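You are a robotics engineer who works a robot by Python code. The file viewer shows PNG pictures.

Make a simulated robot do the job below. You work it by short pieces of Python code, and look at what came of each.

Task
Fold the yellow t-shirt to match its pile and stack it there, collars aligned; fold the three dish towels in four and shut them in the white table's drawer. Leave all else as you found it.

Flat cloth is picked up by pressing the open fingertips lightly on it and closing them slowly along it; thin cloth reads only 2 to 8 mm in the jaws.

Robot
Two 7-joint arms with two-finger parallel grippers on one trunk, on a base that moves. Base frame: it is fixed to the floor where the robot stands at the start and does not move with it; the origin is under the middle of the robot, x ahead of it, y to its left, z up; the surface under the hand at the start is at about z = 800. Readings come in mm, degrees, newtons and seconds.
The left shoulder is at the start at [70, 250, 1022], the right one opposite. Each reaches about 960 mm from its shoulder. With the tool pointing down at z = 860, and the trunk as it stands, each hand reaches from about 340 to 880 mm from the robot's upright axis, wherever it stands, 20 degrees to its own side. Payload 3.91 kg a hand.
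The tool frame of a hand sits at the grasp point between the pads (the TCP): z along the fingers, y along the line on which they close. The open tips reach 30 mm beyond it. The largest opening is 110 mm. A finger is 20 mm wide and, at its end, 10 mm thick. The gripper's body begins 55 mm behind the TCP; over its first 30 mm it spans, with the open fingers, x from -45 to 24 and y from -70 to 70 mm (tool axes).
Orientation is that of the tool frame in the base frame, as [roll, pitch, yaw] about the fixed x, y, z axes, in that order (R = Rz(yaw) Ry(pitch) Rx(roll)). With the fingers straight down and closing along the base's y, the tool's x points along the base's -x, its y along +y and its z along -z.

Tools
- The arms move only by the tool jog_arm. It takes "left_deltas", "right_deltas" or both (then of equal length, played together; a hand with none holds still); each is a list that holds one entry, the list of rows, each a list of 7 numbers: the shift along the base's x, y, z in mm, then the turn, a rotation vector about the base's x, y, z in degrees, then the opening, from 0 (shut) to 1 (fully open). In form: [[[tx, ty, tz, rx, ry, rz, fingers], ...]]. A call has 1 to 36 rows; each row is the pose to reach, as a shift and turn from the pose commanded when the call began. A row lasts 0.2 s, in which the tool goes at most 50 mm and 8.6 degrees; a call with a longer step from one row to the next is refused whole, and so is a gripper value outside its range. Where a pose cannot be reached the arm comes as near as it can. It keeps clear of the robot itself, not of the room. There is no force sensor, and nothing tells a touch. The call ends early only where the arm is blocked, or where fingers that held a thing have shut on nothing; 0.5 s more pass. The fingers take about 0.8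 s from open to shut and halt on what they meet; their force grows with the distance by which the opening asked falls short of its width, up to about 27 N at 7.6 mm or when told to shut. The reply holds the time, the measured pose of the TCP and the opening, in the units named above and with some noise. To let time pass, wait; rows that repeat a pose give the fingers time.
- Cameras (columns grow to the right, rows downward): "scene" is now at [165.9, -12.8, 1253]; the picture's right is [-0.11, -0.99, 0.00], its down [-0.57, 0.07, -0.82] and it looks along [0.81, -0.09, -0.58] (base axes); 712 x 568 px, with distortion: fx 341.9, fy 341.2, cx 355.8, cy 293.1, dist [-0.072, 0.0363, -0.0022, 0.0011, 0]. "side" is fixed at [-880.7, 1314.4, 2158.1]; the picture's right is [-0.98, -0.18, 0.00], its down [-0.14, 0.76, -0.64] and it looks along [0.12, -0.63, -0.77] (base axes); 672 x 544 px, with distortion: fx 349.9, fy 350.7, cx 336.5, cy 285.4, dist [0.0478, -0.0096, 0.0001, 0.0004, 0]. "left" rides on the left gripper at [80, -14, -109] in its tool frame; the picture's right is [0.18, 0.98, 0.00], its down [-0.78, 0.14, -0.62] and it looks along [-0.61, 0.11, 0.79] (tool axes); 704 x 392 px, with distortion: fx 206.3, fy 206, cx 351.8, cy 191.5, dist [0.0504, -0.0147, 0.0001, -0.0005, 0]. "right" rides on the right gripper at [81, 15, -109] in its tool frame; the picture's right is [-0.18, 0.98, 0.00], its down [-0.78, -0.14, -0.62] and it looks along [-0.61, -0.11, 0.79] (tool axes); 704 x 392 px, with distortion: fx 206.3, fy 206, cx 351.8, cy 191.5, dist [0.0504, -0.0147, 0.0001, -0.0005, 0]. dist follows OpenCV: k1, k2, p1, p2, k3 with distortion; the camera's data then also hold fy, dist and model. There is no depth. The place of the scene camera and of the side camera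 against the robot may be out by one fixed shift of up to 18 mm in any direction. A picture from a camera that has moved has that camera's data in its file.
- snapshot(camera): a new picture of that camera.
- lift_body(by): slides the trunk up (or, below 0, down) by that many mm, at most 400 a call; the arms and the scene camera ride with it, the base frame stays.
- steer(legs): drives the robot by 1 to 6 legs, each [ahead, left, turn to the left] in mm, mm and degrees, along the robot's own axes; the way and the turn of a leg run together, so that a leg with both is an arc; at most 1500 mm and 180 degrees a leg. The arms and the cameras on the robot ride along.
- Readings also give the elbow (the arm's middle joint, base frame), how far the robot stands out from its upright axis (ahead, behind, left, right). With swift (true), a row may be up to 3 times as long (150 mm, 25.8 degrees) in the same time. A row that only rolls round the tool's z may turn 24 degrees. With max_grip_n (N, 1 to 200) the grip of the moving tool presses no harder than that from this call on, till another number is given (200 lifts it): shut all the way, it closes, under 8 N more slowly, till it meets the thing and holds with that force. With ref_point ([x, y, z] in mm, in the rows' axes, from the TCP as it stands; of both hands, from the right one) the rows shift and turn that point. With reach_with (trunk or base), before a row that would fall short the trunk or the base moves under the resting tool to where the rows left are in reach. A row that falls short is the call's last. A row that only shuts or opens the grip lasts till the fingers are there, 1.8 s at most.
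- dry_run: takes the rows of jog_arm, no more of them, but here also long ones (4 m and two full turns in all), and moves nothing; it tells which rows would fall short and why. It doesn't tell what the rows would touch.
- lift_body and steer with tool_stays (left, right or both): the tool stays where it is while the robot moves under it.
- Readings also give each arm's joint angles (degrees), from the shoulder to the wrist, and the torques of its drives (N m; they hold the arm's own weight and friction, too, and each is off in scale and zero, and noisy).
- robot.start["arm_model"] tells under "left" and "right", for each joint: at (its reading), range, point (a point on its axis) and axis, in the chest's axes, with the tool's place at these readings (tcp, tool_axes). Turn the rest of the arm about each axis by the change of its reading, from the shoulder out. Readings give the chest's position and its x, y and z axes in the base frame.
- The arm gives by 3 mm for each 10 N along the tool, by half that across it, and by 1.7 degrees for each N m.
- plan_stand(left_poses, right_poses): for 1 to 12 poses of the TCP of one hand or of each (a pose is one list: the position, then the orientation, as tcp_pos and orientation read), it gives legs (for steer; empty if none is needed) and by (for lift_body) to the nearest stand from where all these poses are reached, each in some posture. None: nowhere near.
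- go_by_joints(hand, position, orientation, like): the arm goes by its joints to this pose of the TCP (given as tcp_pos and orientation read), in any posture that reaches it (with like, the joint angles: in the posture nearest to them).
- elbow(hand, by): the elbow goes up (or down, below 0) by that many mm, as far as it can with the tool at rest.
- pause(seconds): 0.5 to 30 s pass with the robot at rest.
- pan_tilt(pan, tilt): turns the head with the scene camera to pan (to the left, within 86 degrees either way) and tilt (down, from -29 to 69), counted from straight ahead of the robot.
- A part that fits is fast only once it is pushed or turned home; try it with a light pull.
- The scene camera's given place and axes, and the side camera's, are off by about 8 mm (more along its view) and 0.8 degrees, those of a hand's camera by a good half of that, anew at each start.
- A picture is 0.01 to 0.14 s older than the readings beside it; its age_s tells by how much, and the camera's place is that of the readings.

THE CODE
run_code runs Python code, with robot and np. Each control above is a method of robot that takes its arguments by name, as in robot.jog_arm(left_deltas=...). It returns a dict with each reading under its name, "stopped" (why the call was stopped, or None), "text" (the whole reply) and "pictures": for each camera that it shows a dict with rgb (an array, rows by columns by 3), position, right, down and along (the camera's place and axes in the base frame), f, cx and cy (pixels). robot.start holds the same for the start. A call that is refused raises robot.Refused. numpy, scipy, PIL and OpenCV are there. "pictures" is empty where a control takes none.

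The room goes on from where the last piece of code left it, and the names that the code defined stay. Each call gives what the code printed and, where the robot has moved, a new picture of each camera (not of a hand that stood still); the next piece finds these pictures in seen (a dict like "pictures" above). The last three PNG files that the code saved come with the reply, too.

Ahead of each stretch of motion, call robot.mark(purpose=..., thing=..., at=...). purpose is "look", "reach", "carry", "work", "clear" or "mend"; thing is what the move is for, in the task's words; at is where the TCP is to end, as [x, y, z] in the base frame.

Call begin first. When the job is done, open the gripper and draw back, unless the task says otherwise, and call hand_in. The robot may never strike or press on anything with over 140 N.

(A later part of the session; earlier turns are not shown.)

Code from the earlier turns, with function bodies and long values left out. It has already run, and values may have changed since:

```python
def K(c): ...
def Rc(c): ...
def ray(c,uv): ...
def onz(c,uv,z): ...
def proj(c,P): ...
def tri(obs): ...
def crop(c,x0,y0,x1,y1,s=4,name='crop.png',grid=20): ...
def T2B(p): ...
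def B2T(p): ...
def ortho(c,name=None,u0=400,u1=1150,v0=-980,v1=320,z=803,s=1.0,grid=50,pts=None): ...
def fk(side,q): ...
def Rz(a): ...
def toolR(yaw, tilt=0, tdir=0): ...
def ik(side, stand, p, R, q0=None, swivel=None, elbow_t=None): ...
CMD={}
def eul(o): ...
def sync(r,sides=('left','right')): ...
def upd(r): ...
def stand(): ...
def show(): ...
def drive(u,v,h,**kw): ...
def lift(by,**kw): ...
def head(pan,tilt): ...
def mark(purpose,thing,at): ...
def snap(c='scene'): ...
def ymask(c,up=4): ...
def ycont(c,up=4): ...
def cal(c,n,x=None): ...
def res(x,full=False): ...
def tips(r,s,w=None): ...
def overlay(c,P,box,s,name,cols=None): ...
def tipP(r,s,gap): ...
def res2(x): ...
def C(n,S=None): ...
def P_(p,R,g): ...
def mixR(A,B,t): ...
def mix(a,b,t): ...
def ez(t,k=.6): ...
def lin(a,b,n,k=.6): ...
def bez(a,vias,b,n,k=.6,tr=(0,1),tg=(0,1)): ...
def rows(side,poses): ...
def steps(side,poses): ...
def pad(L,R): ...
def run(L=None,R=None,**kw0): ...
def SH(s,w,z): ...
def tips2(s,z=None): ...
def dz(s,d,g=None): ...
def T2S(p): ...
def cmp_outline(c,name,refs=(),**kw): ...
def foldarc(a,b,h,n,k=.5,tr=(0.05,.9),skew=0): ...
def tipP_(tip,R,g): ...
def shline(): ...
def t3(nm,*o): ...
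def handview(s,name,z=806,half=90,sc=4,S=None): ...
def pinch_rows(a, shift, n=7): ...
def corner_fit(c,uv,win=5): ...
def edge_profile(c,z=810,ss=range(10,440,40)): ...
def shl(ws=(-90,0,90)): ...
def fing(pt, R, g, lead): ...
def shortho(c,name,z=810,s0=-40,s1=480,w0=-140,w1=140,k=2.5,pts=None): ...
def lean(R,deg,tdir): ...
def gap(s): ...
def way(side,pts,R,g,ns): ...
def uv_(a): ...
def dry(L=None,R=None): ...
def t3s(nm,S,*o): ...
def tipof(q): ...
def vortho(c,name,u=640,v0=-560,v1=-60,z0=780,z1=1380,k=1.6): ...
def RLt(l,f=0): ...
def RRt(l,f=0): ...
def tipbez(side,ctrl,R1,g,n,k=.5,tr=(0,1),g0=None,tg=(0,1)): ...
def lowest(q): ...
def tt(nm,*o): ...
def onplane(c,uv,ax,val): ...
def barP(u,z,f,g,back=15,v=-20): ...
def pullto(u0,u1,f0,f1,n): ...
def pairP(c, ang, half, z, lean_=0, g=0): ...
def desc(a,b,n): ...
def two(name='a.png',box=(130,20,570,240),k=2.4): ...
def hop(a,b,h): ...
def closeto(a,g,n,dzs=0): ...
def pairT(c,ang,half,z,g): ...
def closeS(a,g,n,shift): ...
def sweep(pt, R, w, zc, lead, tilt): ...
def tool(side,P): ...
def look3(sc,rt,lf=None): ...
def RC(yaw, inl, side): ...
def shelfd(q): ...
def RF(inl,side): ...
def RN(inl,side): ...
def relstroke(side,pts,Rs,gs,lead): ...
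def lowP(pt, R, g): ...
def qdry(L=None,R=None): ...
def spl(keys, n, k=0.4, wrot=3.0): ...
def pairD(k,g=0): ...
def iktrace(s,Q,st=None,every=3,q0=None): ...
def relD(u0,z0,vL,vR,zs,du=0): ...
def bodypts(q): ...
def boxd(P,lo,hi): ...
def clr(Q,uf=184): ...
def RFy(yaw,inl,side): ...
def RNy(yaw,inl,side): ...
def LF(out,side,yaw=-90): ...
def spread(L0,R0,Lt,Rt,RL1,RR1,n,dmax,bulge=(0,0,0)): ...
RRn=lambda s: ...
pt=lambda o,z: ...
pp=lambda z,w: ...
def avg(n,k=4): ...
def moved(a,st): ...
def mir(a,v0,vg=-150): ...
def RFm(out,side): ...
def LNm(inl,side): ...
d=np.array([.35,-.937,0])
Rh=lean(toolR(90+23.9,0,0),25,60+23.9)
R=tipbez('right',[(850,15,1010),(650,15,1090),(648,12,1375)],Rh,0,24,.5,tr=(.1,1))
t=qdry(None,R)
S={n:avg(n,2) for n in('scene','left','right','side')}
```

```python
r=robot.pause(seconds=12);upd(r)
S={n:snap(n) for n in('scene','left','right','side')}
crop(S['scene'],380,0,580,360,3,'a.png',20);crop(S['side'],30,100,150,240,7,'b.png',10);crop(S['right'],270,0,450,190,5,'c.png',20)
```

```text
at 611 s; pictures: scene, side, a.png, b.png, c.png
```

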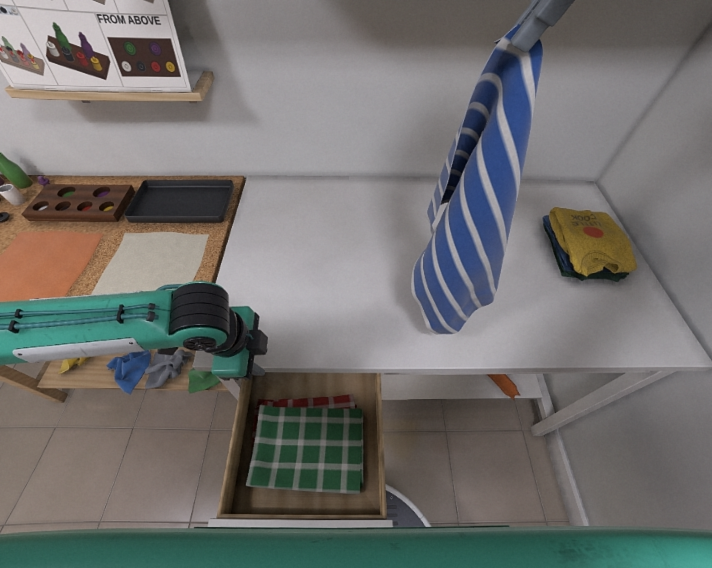

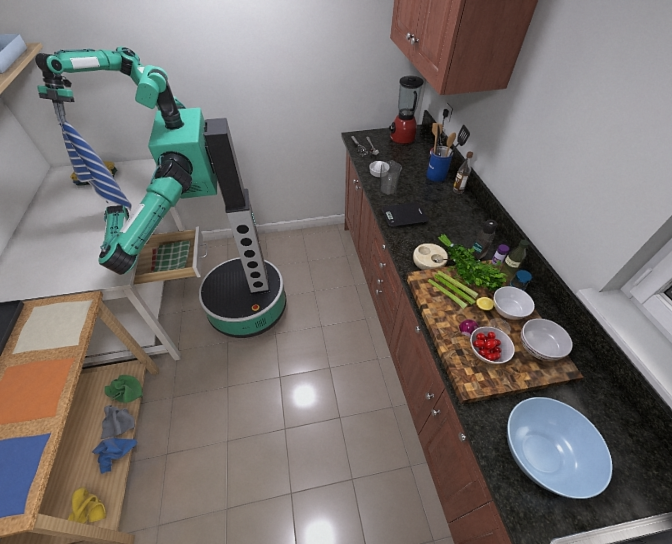

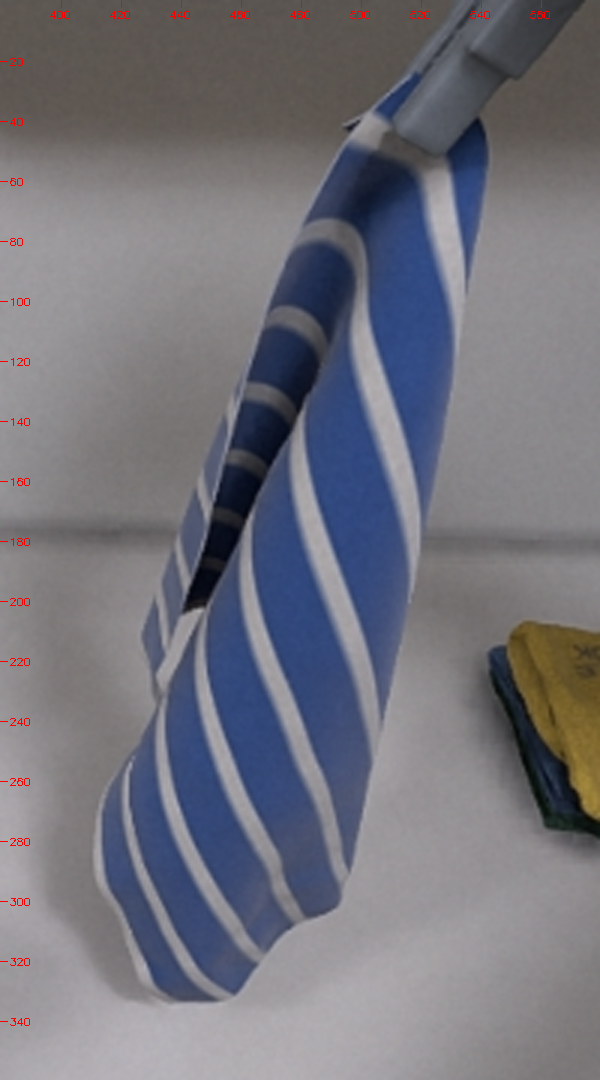

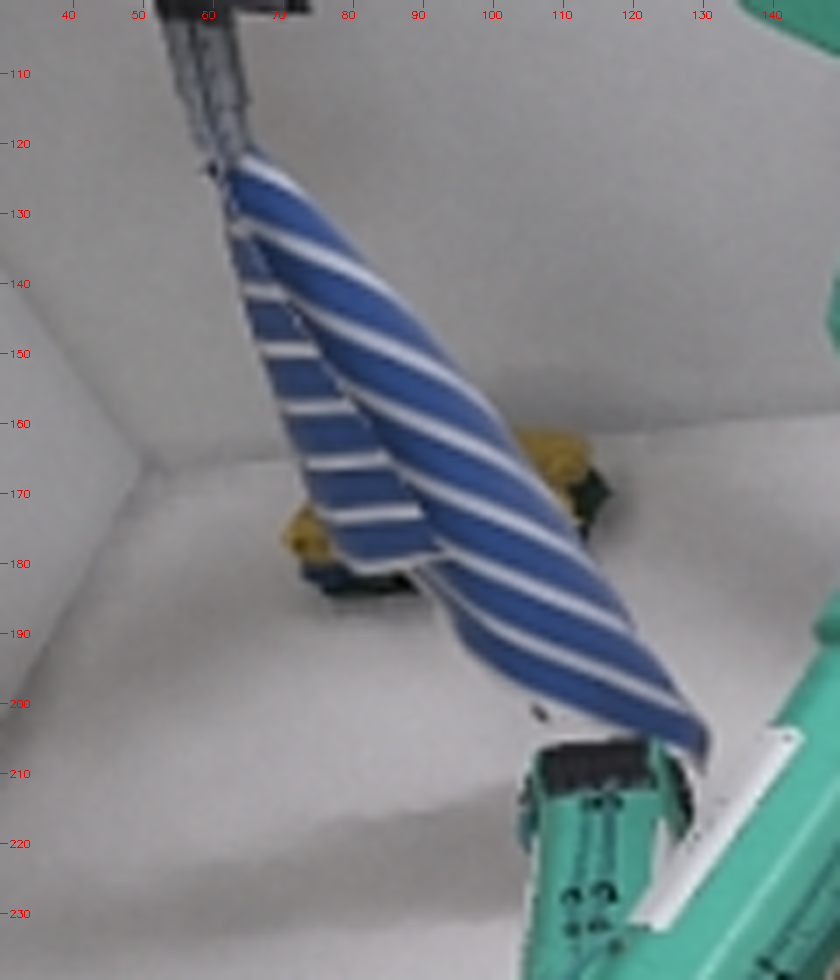

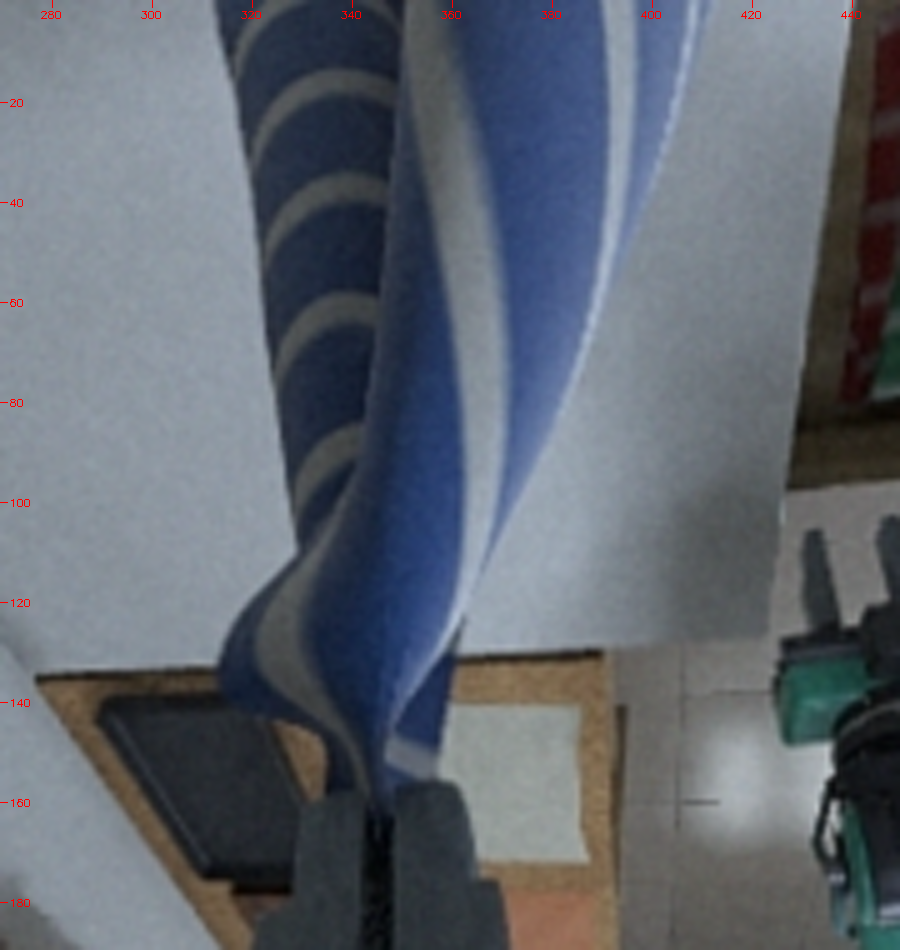

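```python
S={n:avg(n,2) for n in('scene','right','side')}
crop(S['scene'],405,120,485,260,8,'a.png',10);crop(S['side'],60,140,110,200,16,'b.png',10)
print(B2T(np.array(C('side',S)['position'])),B2T(np.array(C('scene',S)['position'])))
t3s('tip',S,('scene',(515,45)),('side',(62.5,123)));print(tipof(CMD['right']))
for uv in[(427,212),(433,232),(447,203)]:
    for uv2 in[(80.5,181),(90,179)]:
        t3s(str(uv)+str(uv2),S,('scene',uv),('side',uv2))
```

```text
[-323.  1561.1 2160.1] [ 165.8 -103.1 1502. ]
tip [ 572.4 -276.2 1370.4] [0.6 0.1]
[ 575.5 -279.3 1373.5]
(427, 212)(80.5, 181) [ 631.2 -242.3 1095.9] [2.7 1.2]
(427, 212)(90, 179) [ 585.2 -229.5 1119.9] [5. 2.]
(433, 232)(80.5, 181) [ 627.8 -258.1 1074.1] [12.2  5.5]
(433, 232)(90, 179) [ 583.8 -245.8 1097.9] [4.6 2. ]
(447, 203)(80.5, 181) [ 659.6 -285.  1079.4] [3.1 1.4]
(447, 203)(90, 179) [ 608.8 -267.1 1106.7] [10.6  4.4]
at 611 s; pictures: a.png, b.png
```

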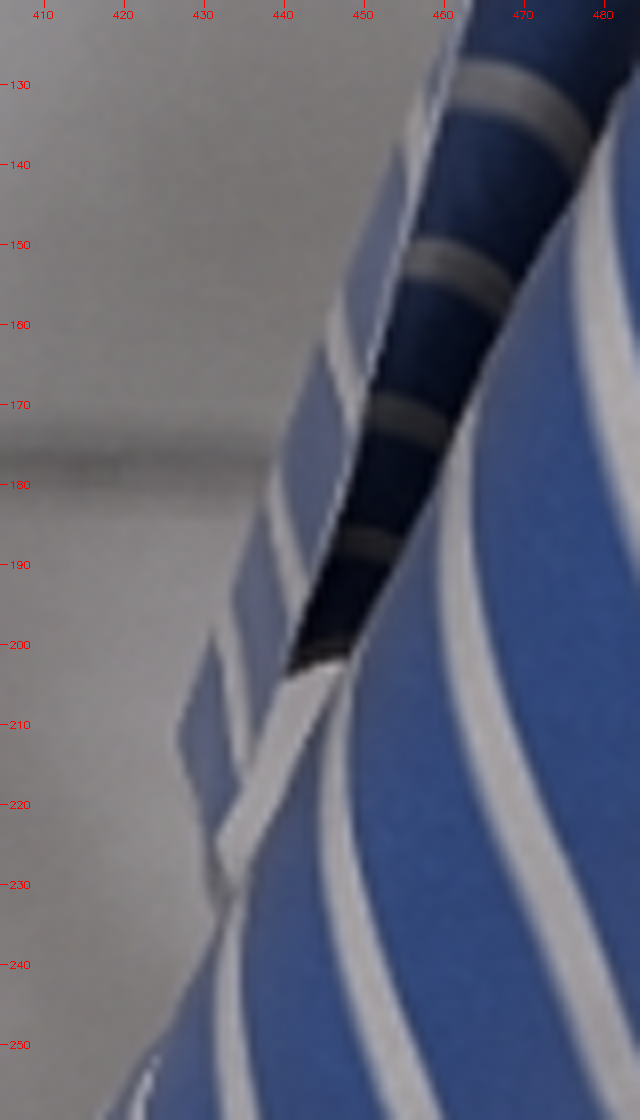

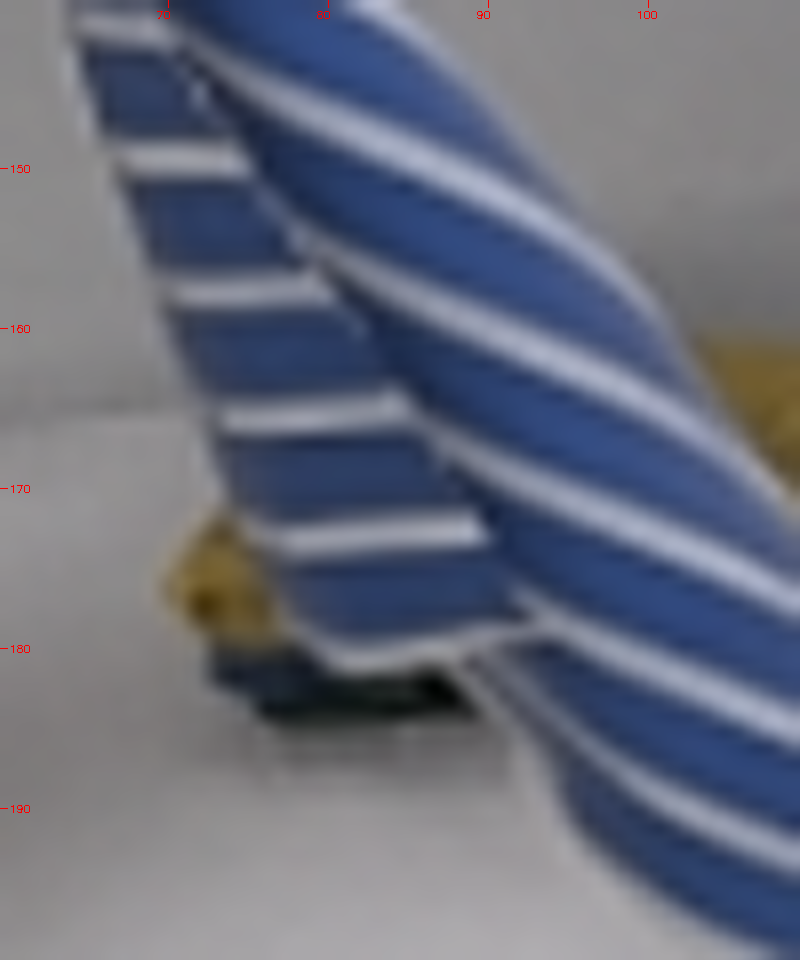

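```python
Pk=t3s('corner',S,('scene',(433,232)),('side',(93.5,178)))
t3s('st8',S,('scene',(435.5,218)),('side',(90,172.5)))
Rl=toolR(-25,95,-25)
L=tipbez('left',[(480,20,930),(470,-150,1000),(478,-195,1105)],Rl,.3,20,.5,tr=(0,.75))
iktrace('left',L,None,3);print(qdry(L,None))
```

```text
corner [ 566.3 -240.6 1108.3] [1.8 0.7]
st8 [ 565.3 -238.2 1140.3] [2.2 0.8]
left 0 [ 58.  55. -89. 131.  52. -70.  -9.] 0.0 tip [437.  54. 902.] elb [ 303.  454. 1167.] wr [ 398.   99. 1114.]
left 3 [ 50.  59. -85. 133.  38. -55.   3.] 0.0 tip [451.  32. 916.] elb [ 267.  471. 1157.] wr [ 373.  121. 1102.]
left 6 [ 35.  57. -76. 135.  12. -45.  24.] 0.0 tip [463.  -9. 940.] elb [ 233.  464. 1110.] wr [ 339.  111. 1077.]
left 9 [ 17.  46. -64. 134. -18. -43.  42.] 0.0 tip [470. -66. 974.] elb [ 188.  412. 1019.] wr [ 306.   61. 1047.]
left 12 [  5.  28. -58. 130. -45. -41.  54.] 0.0 tip [ 473. -123. 1016.] elb [133. 314. 939.] wr [ 283.  -13. 1028.]
left 15 [  2.  16. -58. 127. -58. -42.  59.] 0.0 tip [ 475. -167. 1060.] elb [119. 234. 909.] wr [ 277.  -74. 1040.]
left 18 [  6.  12. -60. 128. -52. -47.  52.] 0.0 tip [ 477. -191. 1096.] elb [146. 202. 905.] wr [ 279.  -98. 1077.]
left 19 [  7.  11. -60. 129. -51. -48.  50.] 0.0 tip [ 478. -195. 1105.] elb [152. 195. 905.] wr [ 279. -102. 1086.]
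every row is in reach
at 611 s; pictures: scene, side
```

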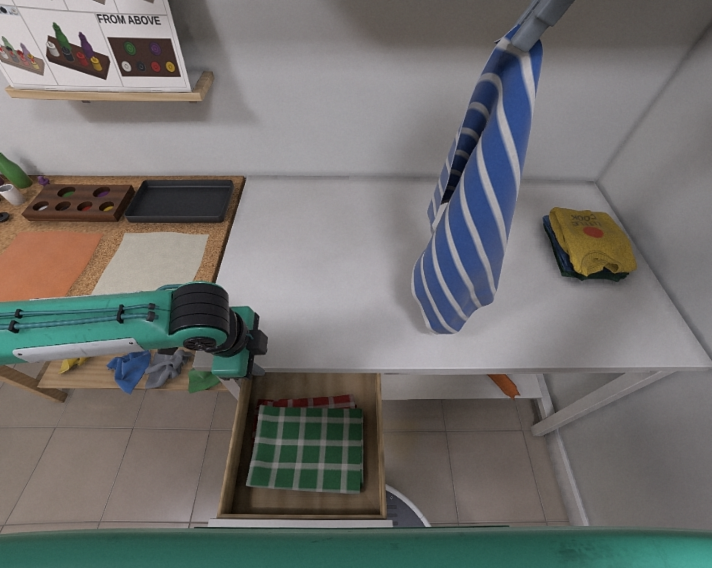

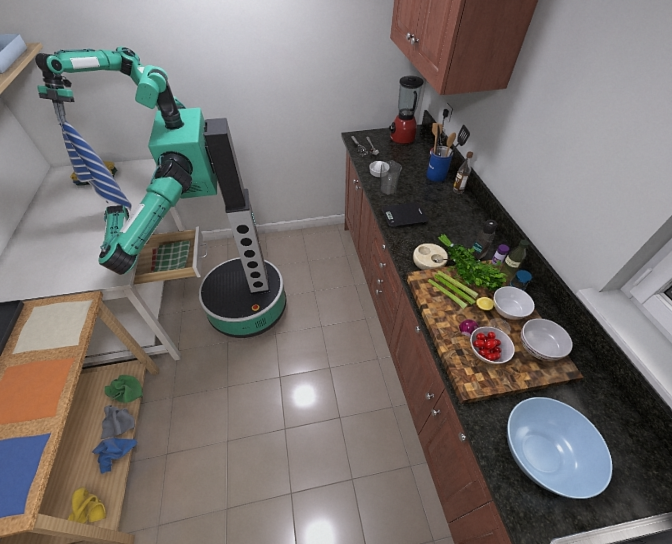

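```python
mark('reach','blue dish towel',L[-1]['p'])
run(L,None);show()
S={n:snap(n) for n in('scene','left','side')}
crop(S['scene'],360,100,540,340,4,'a.png',10);crop(S['left'],240,20,500,240,4,'b.png',20)
```

```text
t 615.8 stopped None stand [  17.6 -110.8   -0.2 1295.9] out [600.0, 290.0, 390.0, 610.0]
  left tcp [ 449.6 -183.8 1102.4] cmd [ 450.9 -182.4 1102.4] w 32.8 elb [159. 200. 906.] q [  9.  11. -61. 129. -51. -50.  51.] tq [ 7.8 -4.2  5.   8.6 -0.8  0.5  0.1]
  right tcp [ 567.7 -292.7 1400.8] cmd [ 569.2 -290.3 1400.7] w 2.7 elb [ 302. -643. 1479.] q [ 131.   48. -101.  102.  123.  -78.  -35.] tq [16.4 -9.5 11.1 -5.8  0.2  0.2 -0.1]
at 616 s; pictures: scene, left, side, a.png, b.png
```

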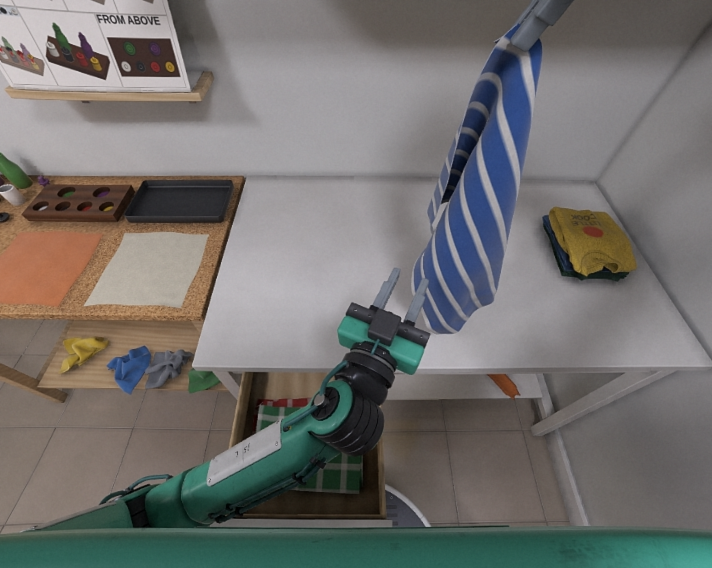

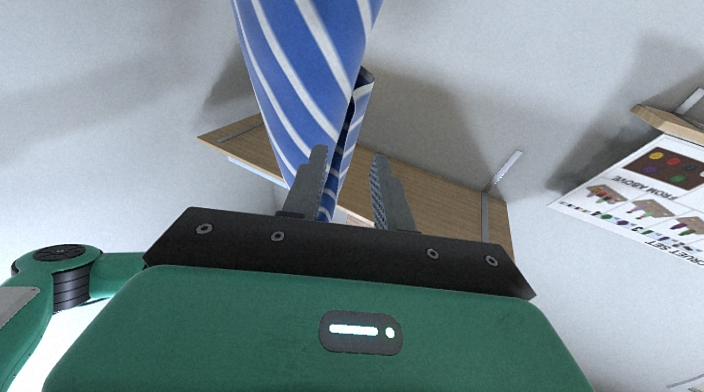

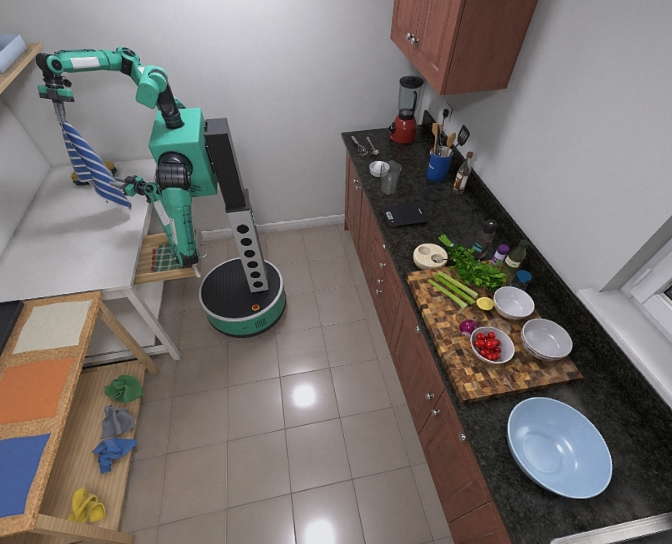

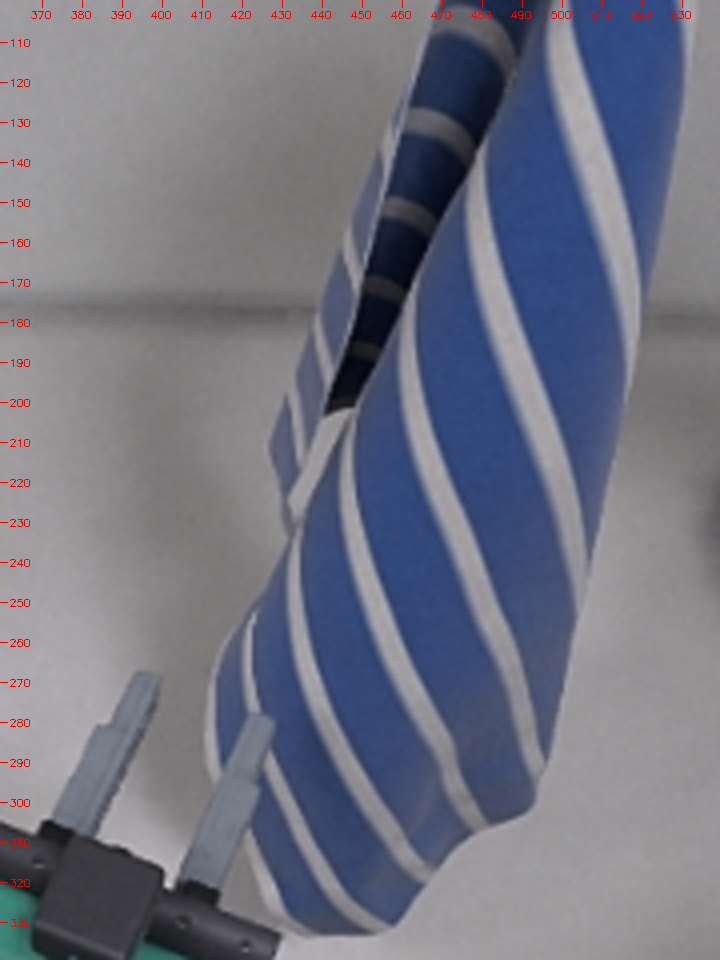

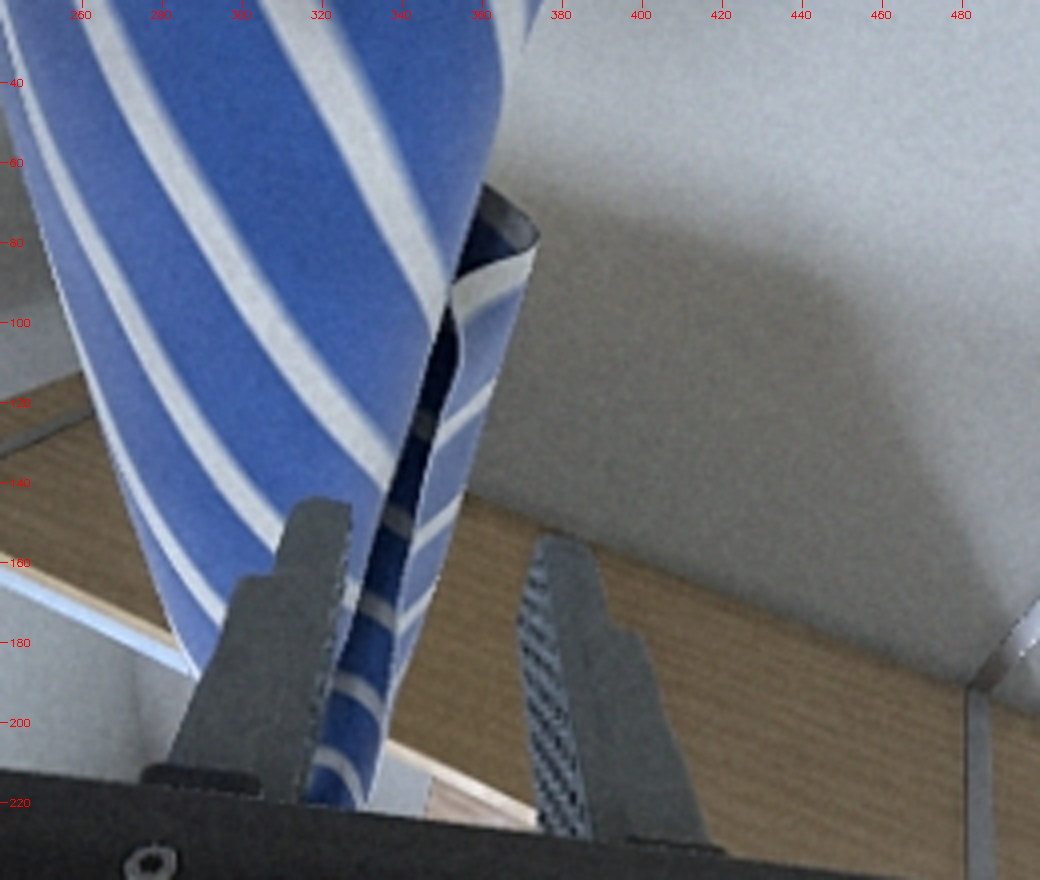

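```python
S={n:avg(n,2) for n in('scene','left','side')}
crop(S['left'],320,50,400,170,9,'a.png',10)
Pk=t3s('corner',S,('scene',(433,232)),('left',(351.5,91)))
t3s('st8',S,('scene',(435.3,218.5)),('left',(348.5,130)))
t3s('st7',S,('scene',(442,196)),('left',(342.5,157)))
t3s('st6',S,('scene',(449,173)),('left',(339.5,177)))
t3s('farbend',S,('scene',(427,212)),('left',(374,79)))
cL=C('left',S);cS=C('scene',S);cD=C('side',S)
print(B2T(np.array(cL['position'])))
# silhouette rays of the main fold cut at heights
for nm,c,uvs in[('L',cL,[(365,45),(359,68),(351,93),(344,116),(338,136)]),('S',cS,[(448,202),(441,217),(434,232),(425,250),(414,268)])]:
    p0=B2T(np.array(c['position']))
    for uv in uvs: print(nm,uv,[onplane(c,uv,0,u).round(0) for u in(530,550,570)])
```

```text
corner [ 579.5 -246.5 1090.5] [0.2 0.4]
st8 [ 569.5 -239.3 1130.8] [1.2 1.6]
st7 [ 572.  -241.6 1173.2] [1.1 1.2]
st6 [ 574.8 -242.8 1211.7] [1.8 1.7]
farbend [ 634.4 -243.  1086.7] [1.1 1.5]
[ 352.3 -150.8 1011. ]
L (365, 45) [array([ 530., -221., 1039.]), array([ 550., -228., 1042.]), array([ 570., -236., 1045.])]
L (359, 68) [array([ 530., -222., 1055.]), array([ 550., -230., 1060.]), array([ 570., -238., 1064.])]
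L (351, 93) [array([ 530., -225., 1075.]), array([ 550., -234., 1082.]), array([ 570., -242., 1089.])]
L (344, 116) [array([ 530., -229., 1097.]), array([ 550., -237., 1107.]), array([ 570., -246., 1116.])]
L (338, 136) [array([ 530., -232., 1120.]), array([ 550., -241., 1132.]), array([ 570., -250., 1144.])]
S (448, 202) [array([ 530., -239., 1197.]), array([ 550., -247., 1180.]), array([ 570., -254., 1163.])]
S (441, 217) [array([ 530., -236., 1169.]), array([ 550., -243., 1151.]), array([ 570., -250., 1133.])]
S (434, 232) [array([ 530., -231., 1140.]), array([ 550., -238., 1120.]), array([ 570., -245., 1100.])]
S (425, 250) [array([ 530., -225., 1100.]), array([ 550., -232., 1078.]), array([ 570., -238., 1056.])]
S (414, 268) [array([ 530., -214., 1055.]), array([ 550., -220., 1030.]), array([ 570., -226., 1006.])]
at 616 s; pictures: a.png
```

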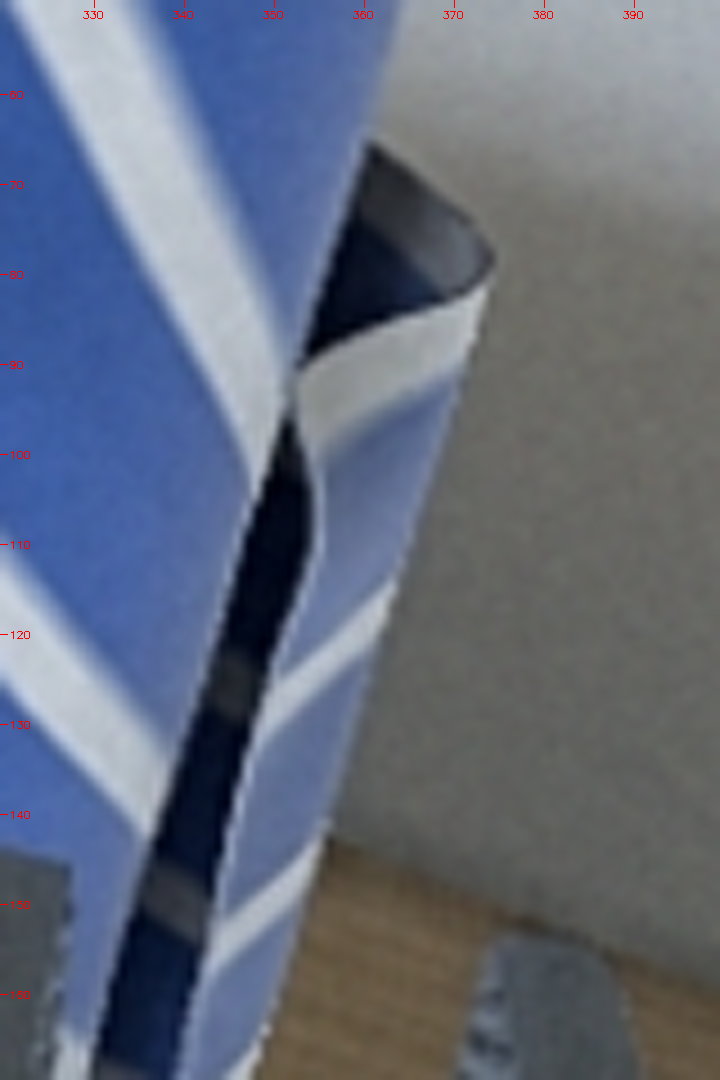

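```python
for nm,a,b,c in[('#8',(365.5,42),(422,253),(92,183)),('#7',(349.5,98),(434,232),(91.5,177)),('#6',(337,138),(448,202),(84.5,165.5)),('#5',(327,168),(463,172),(78,154))]:
    t3s(nm+' L+S',S,('left',a),('scene',b));t3s(nm+' L+D',S,('left',a),('side',c))
for nm,a,c in[('corner',(351.5,91),(93.5,178)),('st8',(348.5,130),(90,172.5)),('st7',(342.5,157),(85,164.8))]:
    t3s(nm+' L+D',S,('left',a),('side',c))
crop(S['side'],60,140,110,200,16,'b.png',10)
print(proj(cD,T2B([579.5,-246.5,1090.5])),proj(cD,T2B([569.5,-239.3,1130.8])),proj(cD,T2B([572,-241.6,1173.2])),proj(cD,T2B([634.4,-243,1086.7])))
```

```text
#8 L+S [ 573.1 -236.4 1043.7] [1.2 0.7]
#8 L+D [ 606.7 -260.1 1058.4] [12.8  2.5]
#7 L+S [ 573.9 -245.7 1096.3] [0.9 0.6]
#7 L+D [ 584.6 -253.4 1104.5] [4.4 1. ]
#6 L+S [ 580.9 -257.2 1154.4] [0.7 0.6]
#6 L+D [ 589.2 -264.1 1163.7] [3.4 1. ]
#5 L+S [ 579.7 -266.  1209.7] [0.6 0.6]
#5 L+D [ 589.5 -273.  1221.5] [2.1 0.7]
corner L+D [ 579.6 -252.  1096.4] [6.7 1.5]
st8 L+D [ 573.2 -242.4 1136.5] [3.6 0.9]
st7 L+D [ 574.7 -244.2 1178.6] [2.8 0.8]
[[ 93.5 181. ]] [[ 90.9 174.6]] [[ 85.7 166.7]] [[ 81.9 183.2]]
at 616 s; pictures: b.png
```

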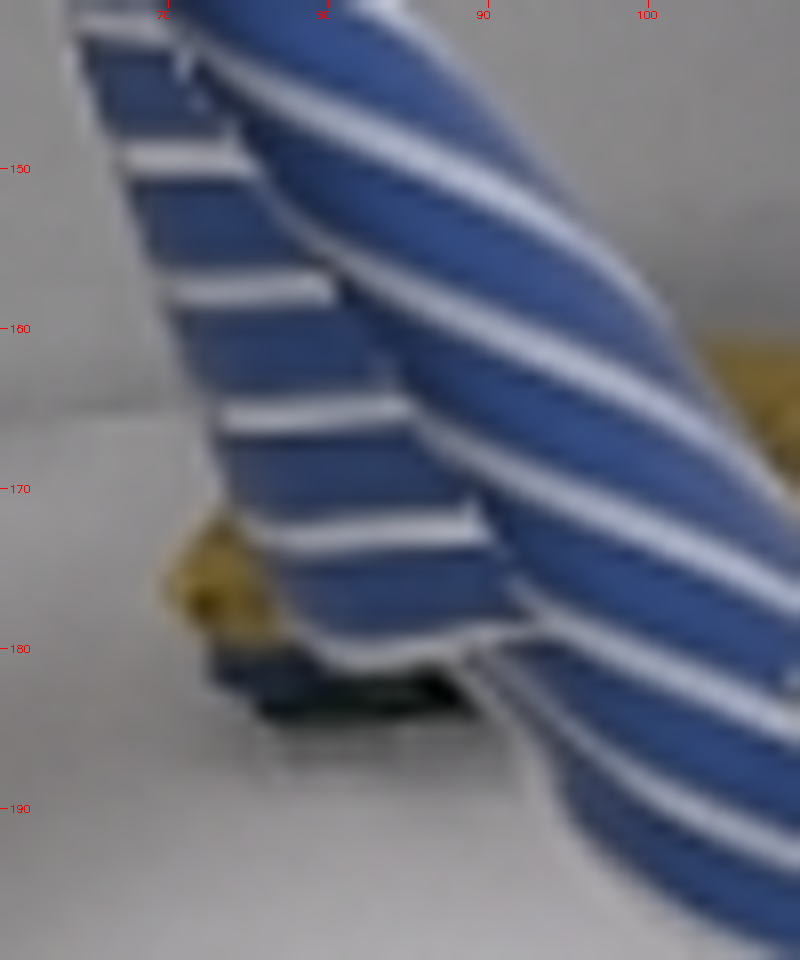

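```python
psi=-20;Rl=toolR(psi,93,psi)
ew=np.array([np.cos(np.radians(psi)),np.sin(np.radians(psi)),0]);nw=np.array([-ew[1],ew[0],0])
H=np.array([570.5,-240.4,1150]);G=H-5*nw
def inF(pt,g,R=None): return fing(pt,Rl if R is None else R,g,nw)
b=inF(G-22*ew,.3)
L=tipbez('left',[tipof(b)-35*ew+4*nw,tipof(b)],Rl,.3,7,.7)
t=qdry(L,None);print(t)
if 'every row' in t:
    mark('reach','blue dish towel',L[-1]['p'])
    run(L,None);show()
    S={n:avg(n,2) for n in('scene','left')}
    crop(S['scene'],380,130,500,270,7,'a.png',10);crop(S['left'],270,40,430,230,6,'b.png',10)
```

```text
every row is in reach
t 617.7 stopped None stand [  17.5 -110.7   -0.2 1296.1] out [600.0, 290.0, 320.0, 610.0]
  left tcp [ 524.5 -212.9 1148.4] cmd [ 525.6 -211.8 1148.4] w 32.8 elb [230. 129. 922.] q [ 19.   1. -57. 121. -43. -58.  44.] tq [12.1 -7.3  5.4  7.4 -0.8  0.4  0.2]
  right tcp [ 567.9 -292.4 1400.7] cmd [ 569.2 -290.3 1400.7] w 2.7 elb [ 302. -643. 1479.] q [ 131.   48. -101.  102.  123.  -78.  -35.] tq [ 16.4 -10.2  10.7  -5.9   0.2   0.   -0.1]
at 618 s; pictures: scene, left, side, a.png, b.png
```

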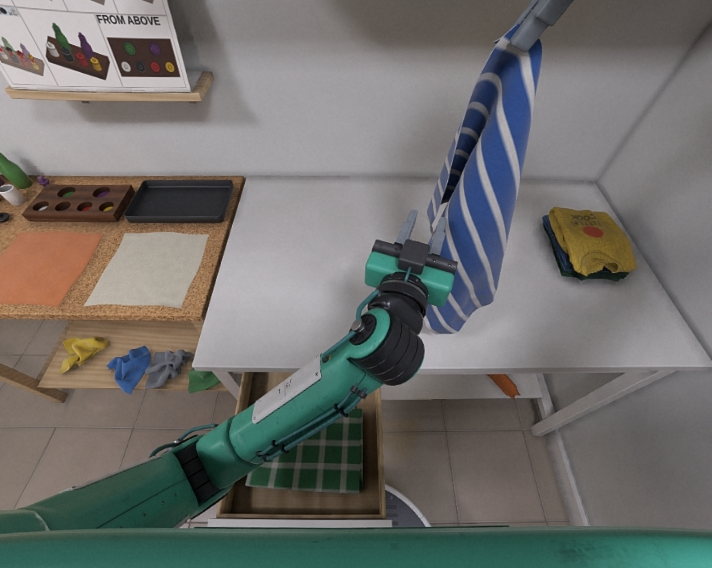

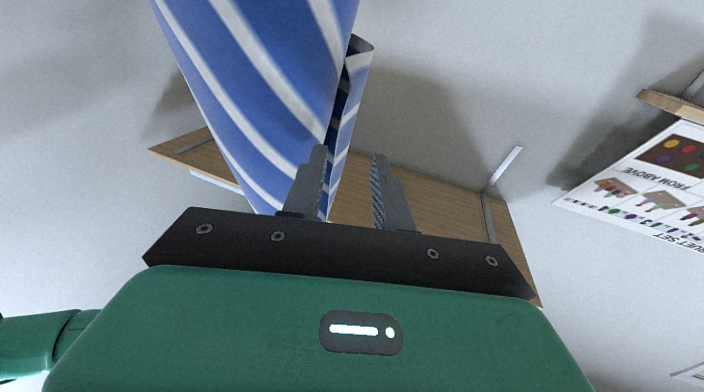

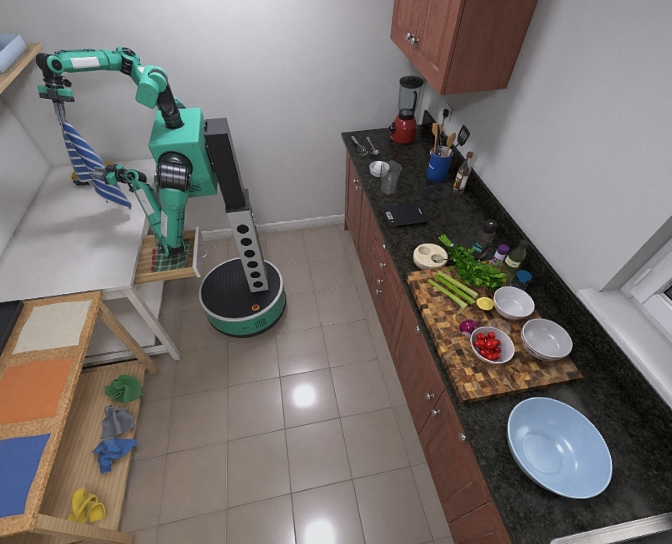

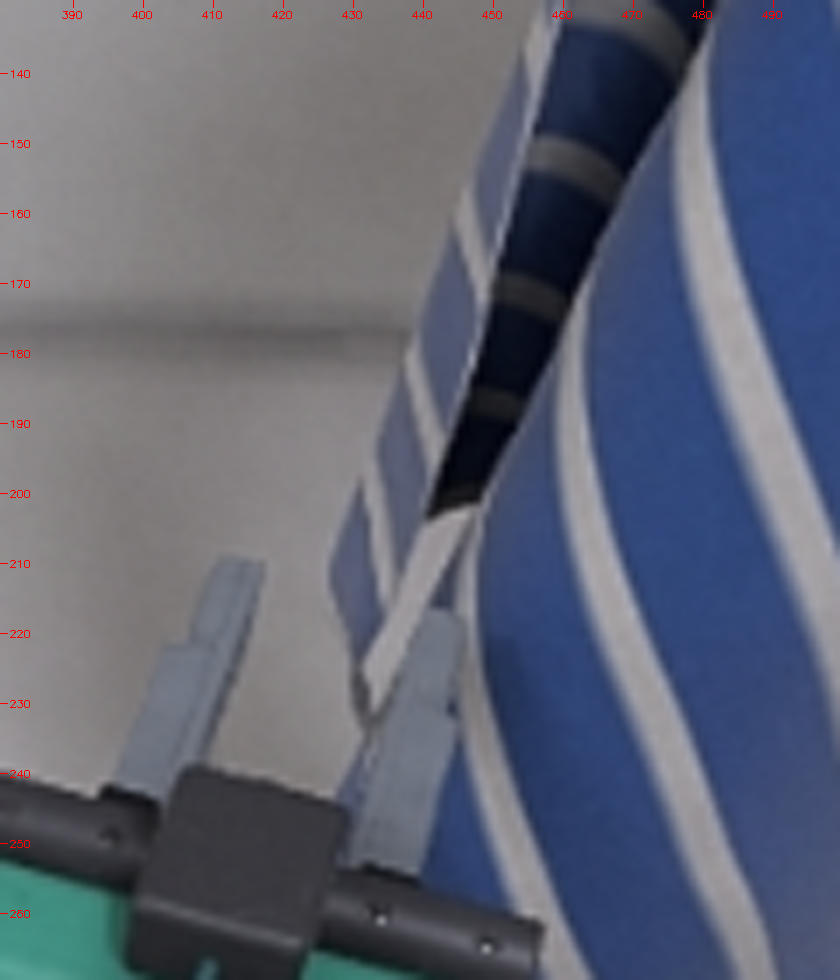

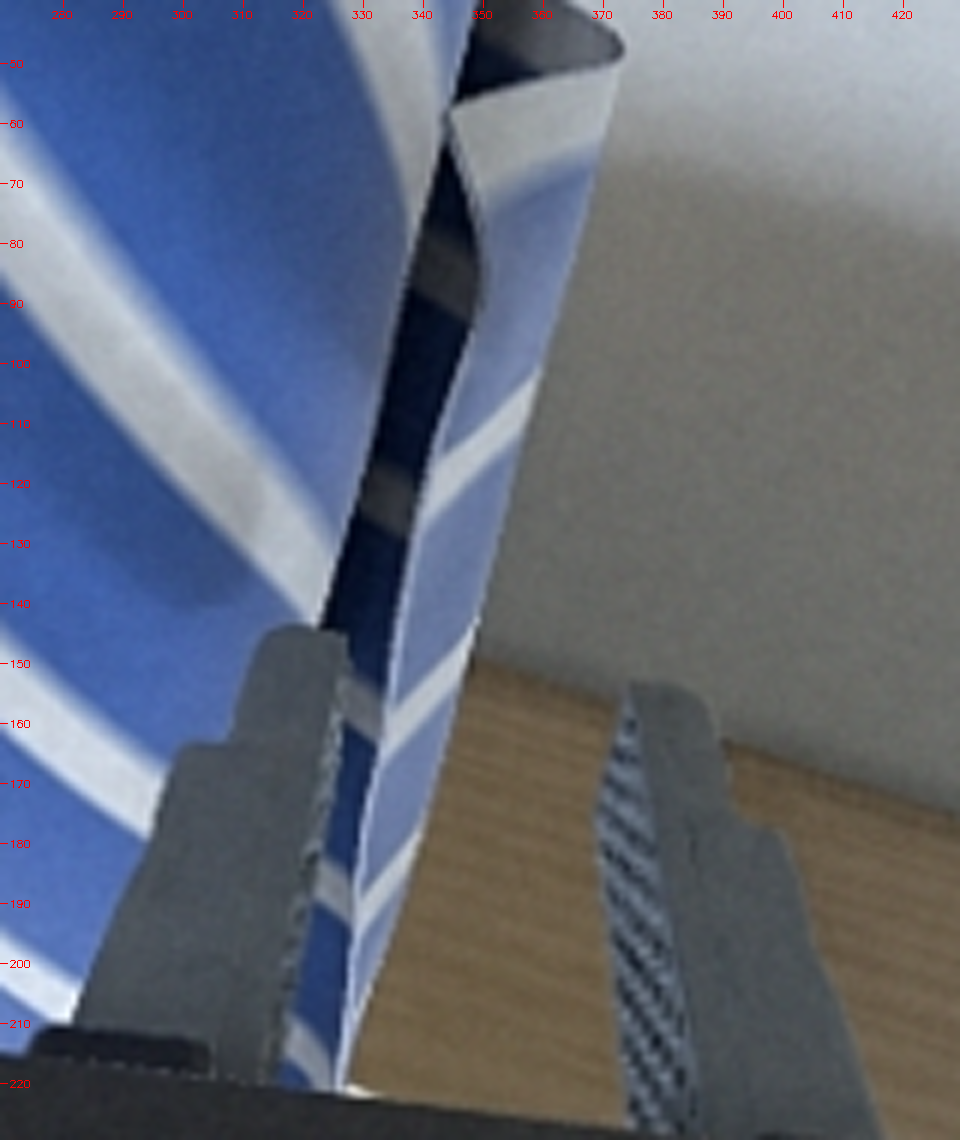

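```python
G2=G+1.5*nw
pts=[G2-12*ew,G2,G2+12*ew,G2+20*ew+[0,0,-4],G2+25*ew+[0,0,-13],G2+27*ew+[0,0,-25]+1*nw,G2+28*ew+[0,0,-37]+2*nw,G2+28*ew+[0,0,-45]+3*nw]
L=[inF(p,.3) for p in pts]
mark('reach','blue dish towel',L[-1]['p'])
run(L,None);show()
S={n:snap(n) for n in('scene','left','side')}
crop(S['scene'],380,130,500,270,7,'a.png',10);crop(S['left'],270,40,430,230,6,'b.png',10);crop(S['side'],60,140,120,200,14,'c.png',10)
```

```text
t 620.1 stopped None stand [  17.6 -110.8   -0.2 1296.4] out [600.0, 290.0, 320.0, 610.0]
  left tcp [ 572.9 -226.  1103.4] cmd [ 574.1 -224.7 1103.4] w 32.8 elb [237. 130. 925.] q [ 20.   1. -55. 111. -46. -49.  52.] tq [13.1 -8.2  5.5  8.4 -0.8  0.4  0.1]
  right tcp [ 567.7 -292.7 1400.8] cmd [ 569.2 -290.3 1400.7] w 2.7 elb [ 302. -643. 1479.] q [ 131.   48. -101.  102.  123.  -78.  -35.] tq [ 15.9 -10.2  10.5  -5.7   0.2   0.1  -0.1]
at 622 s; pictures: scene, left, side, a.png, b.png, c.png
```

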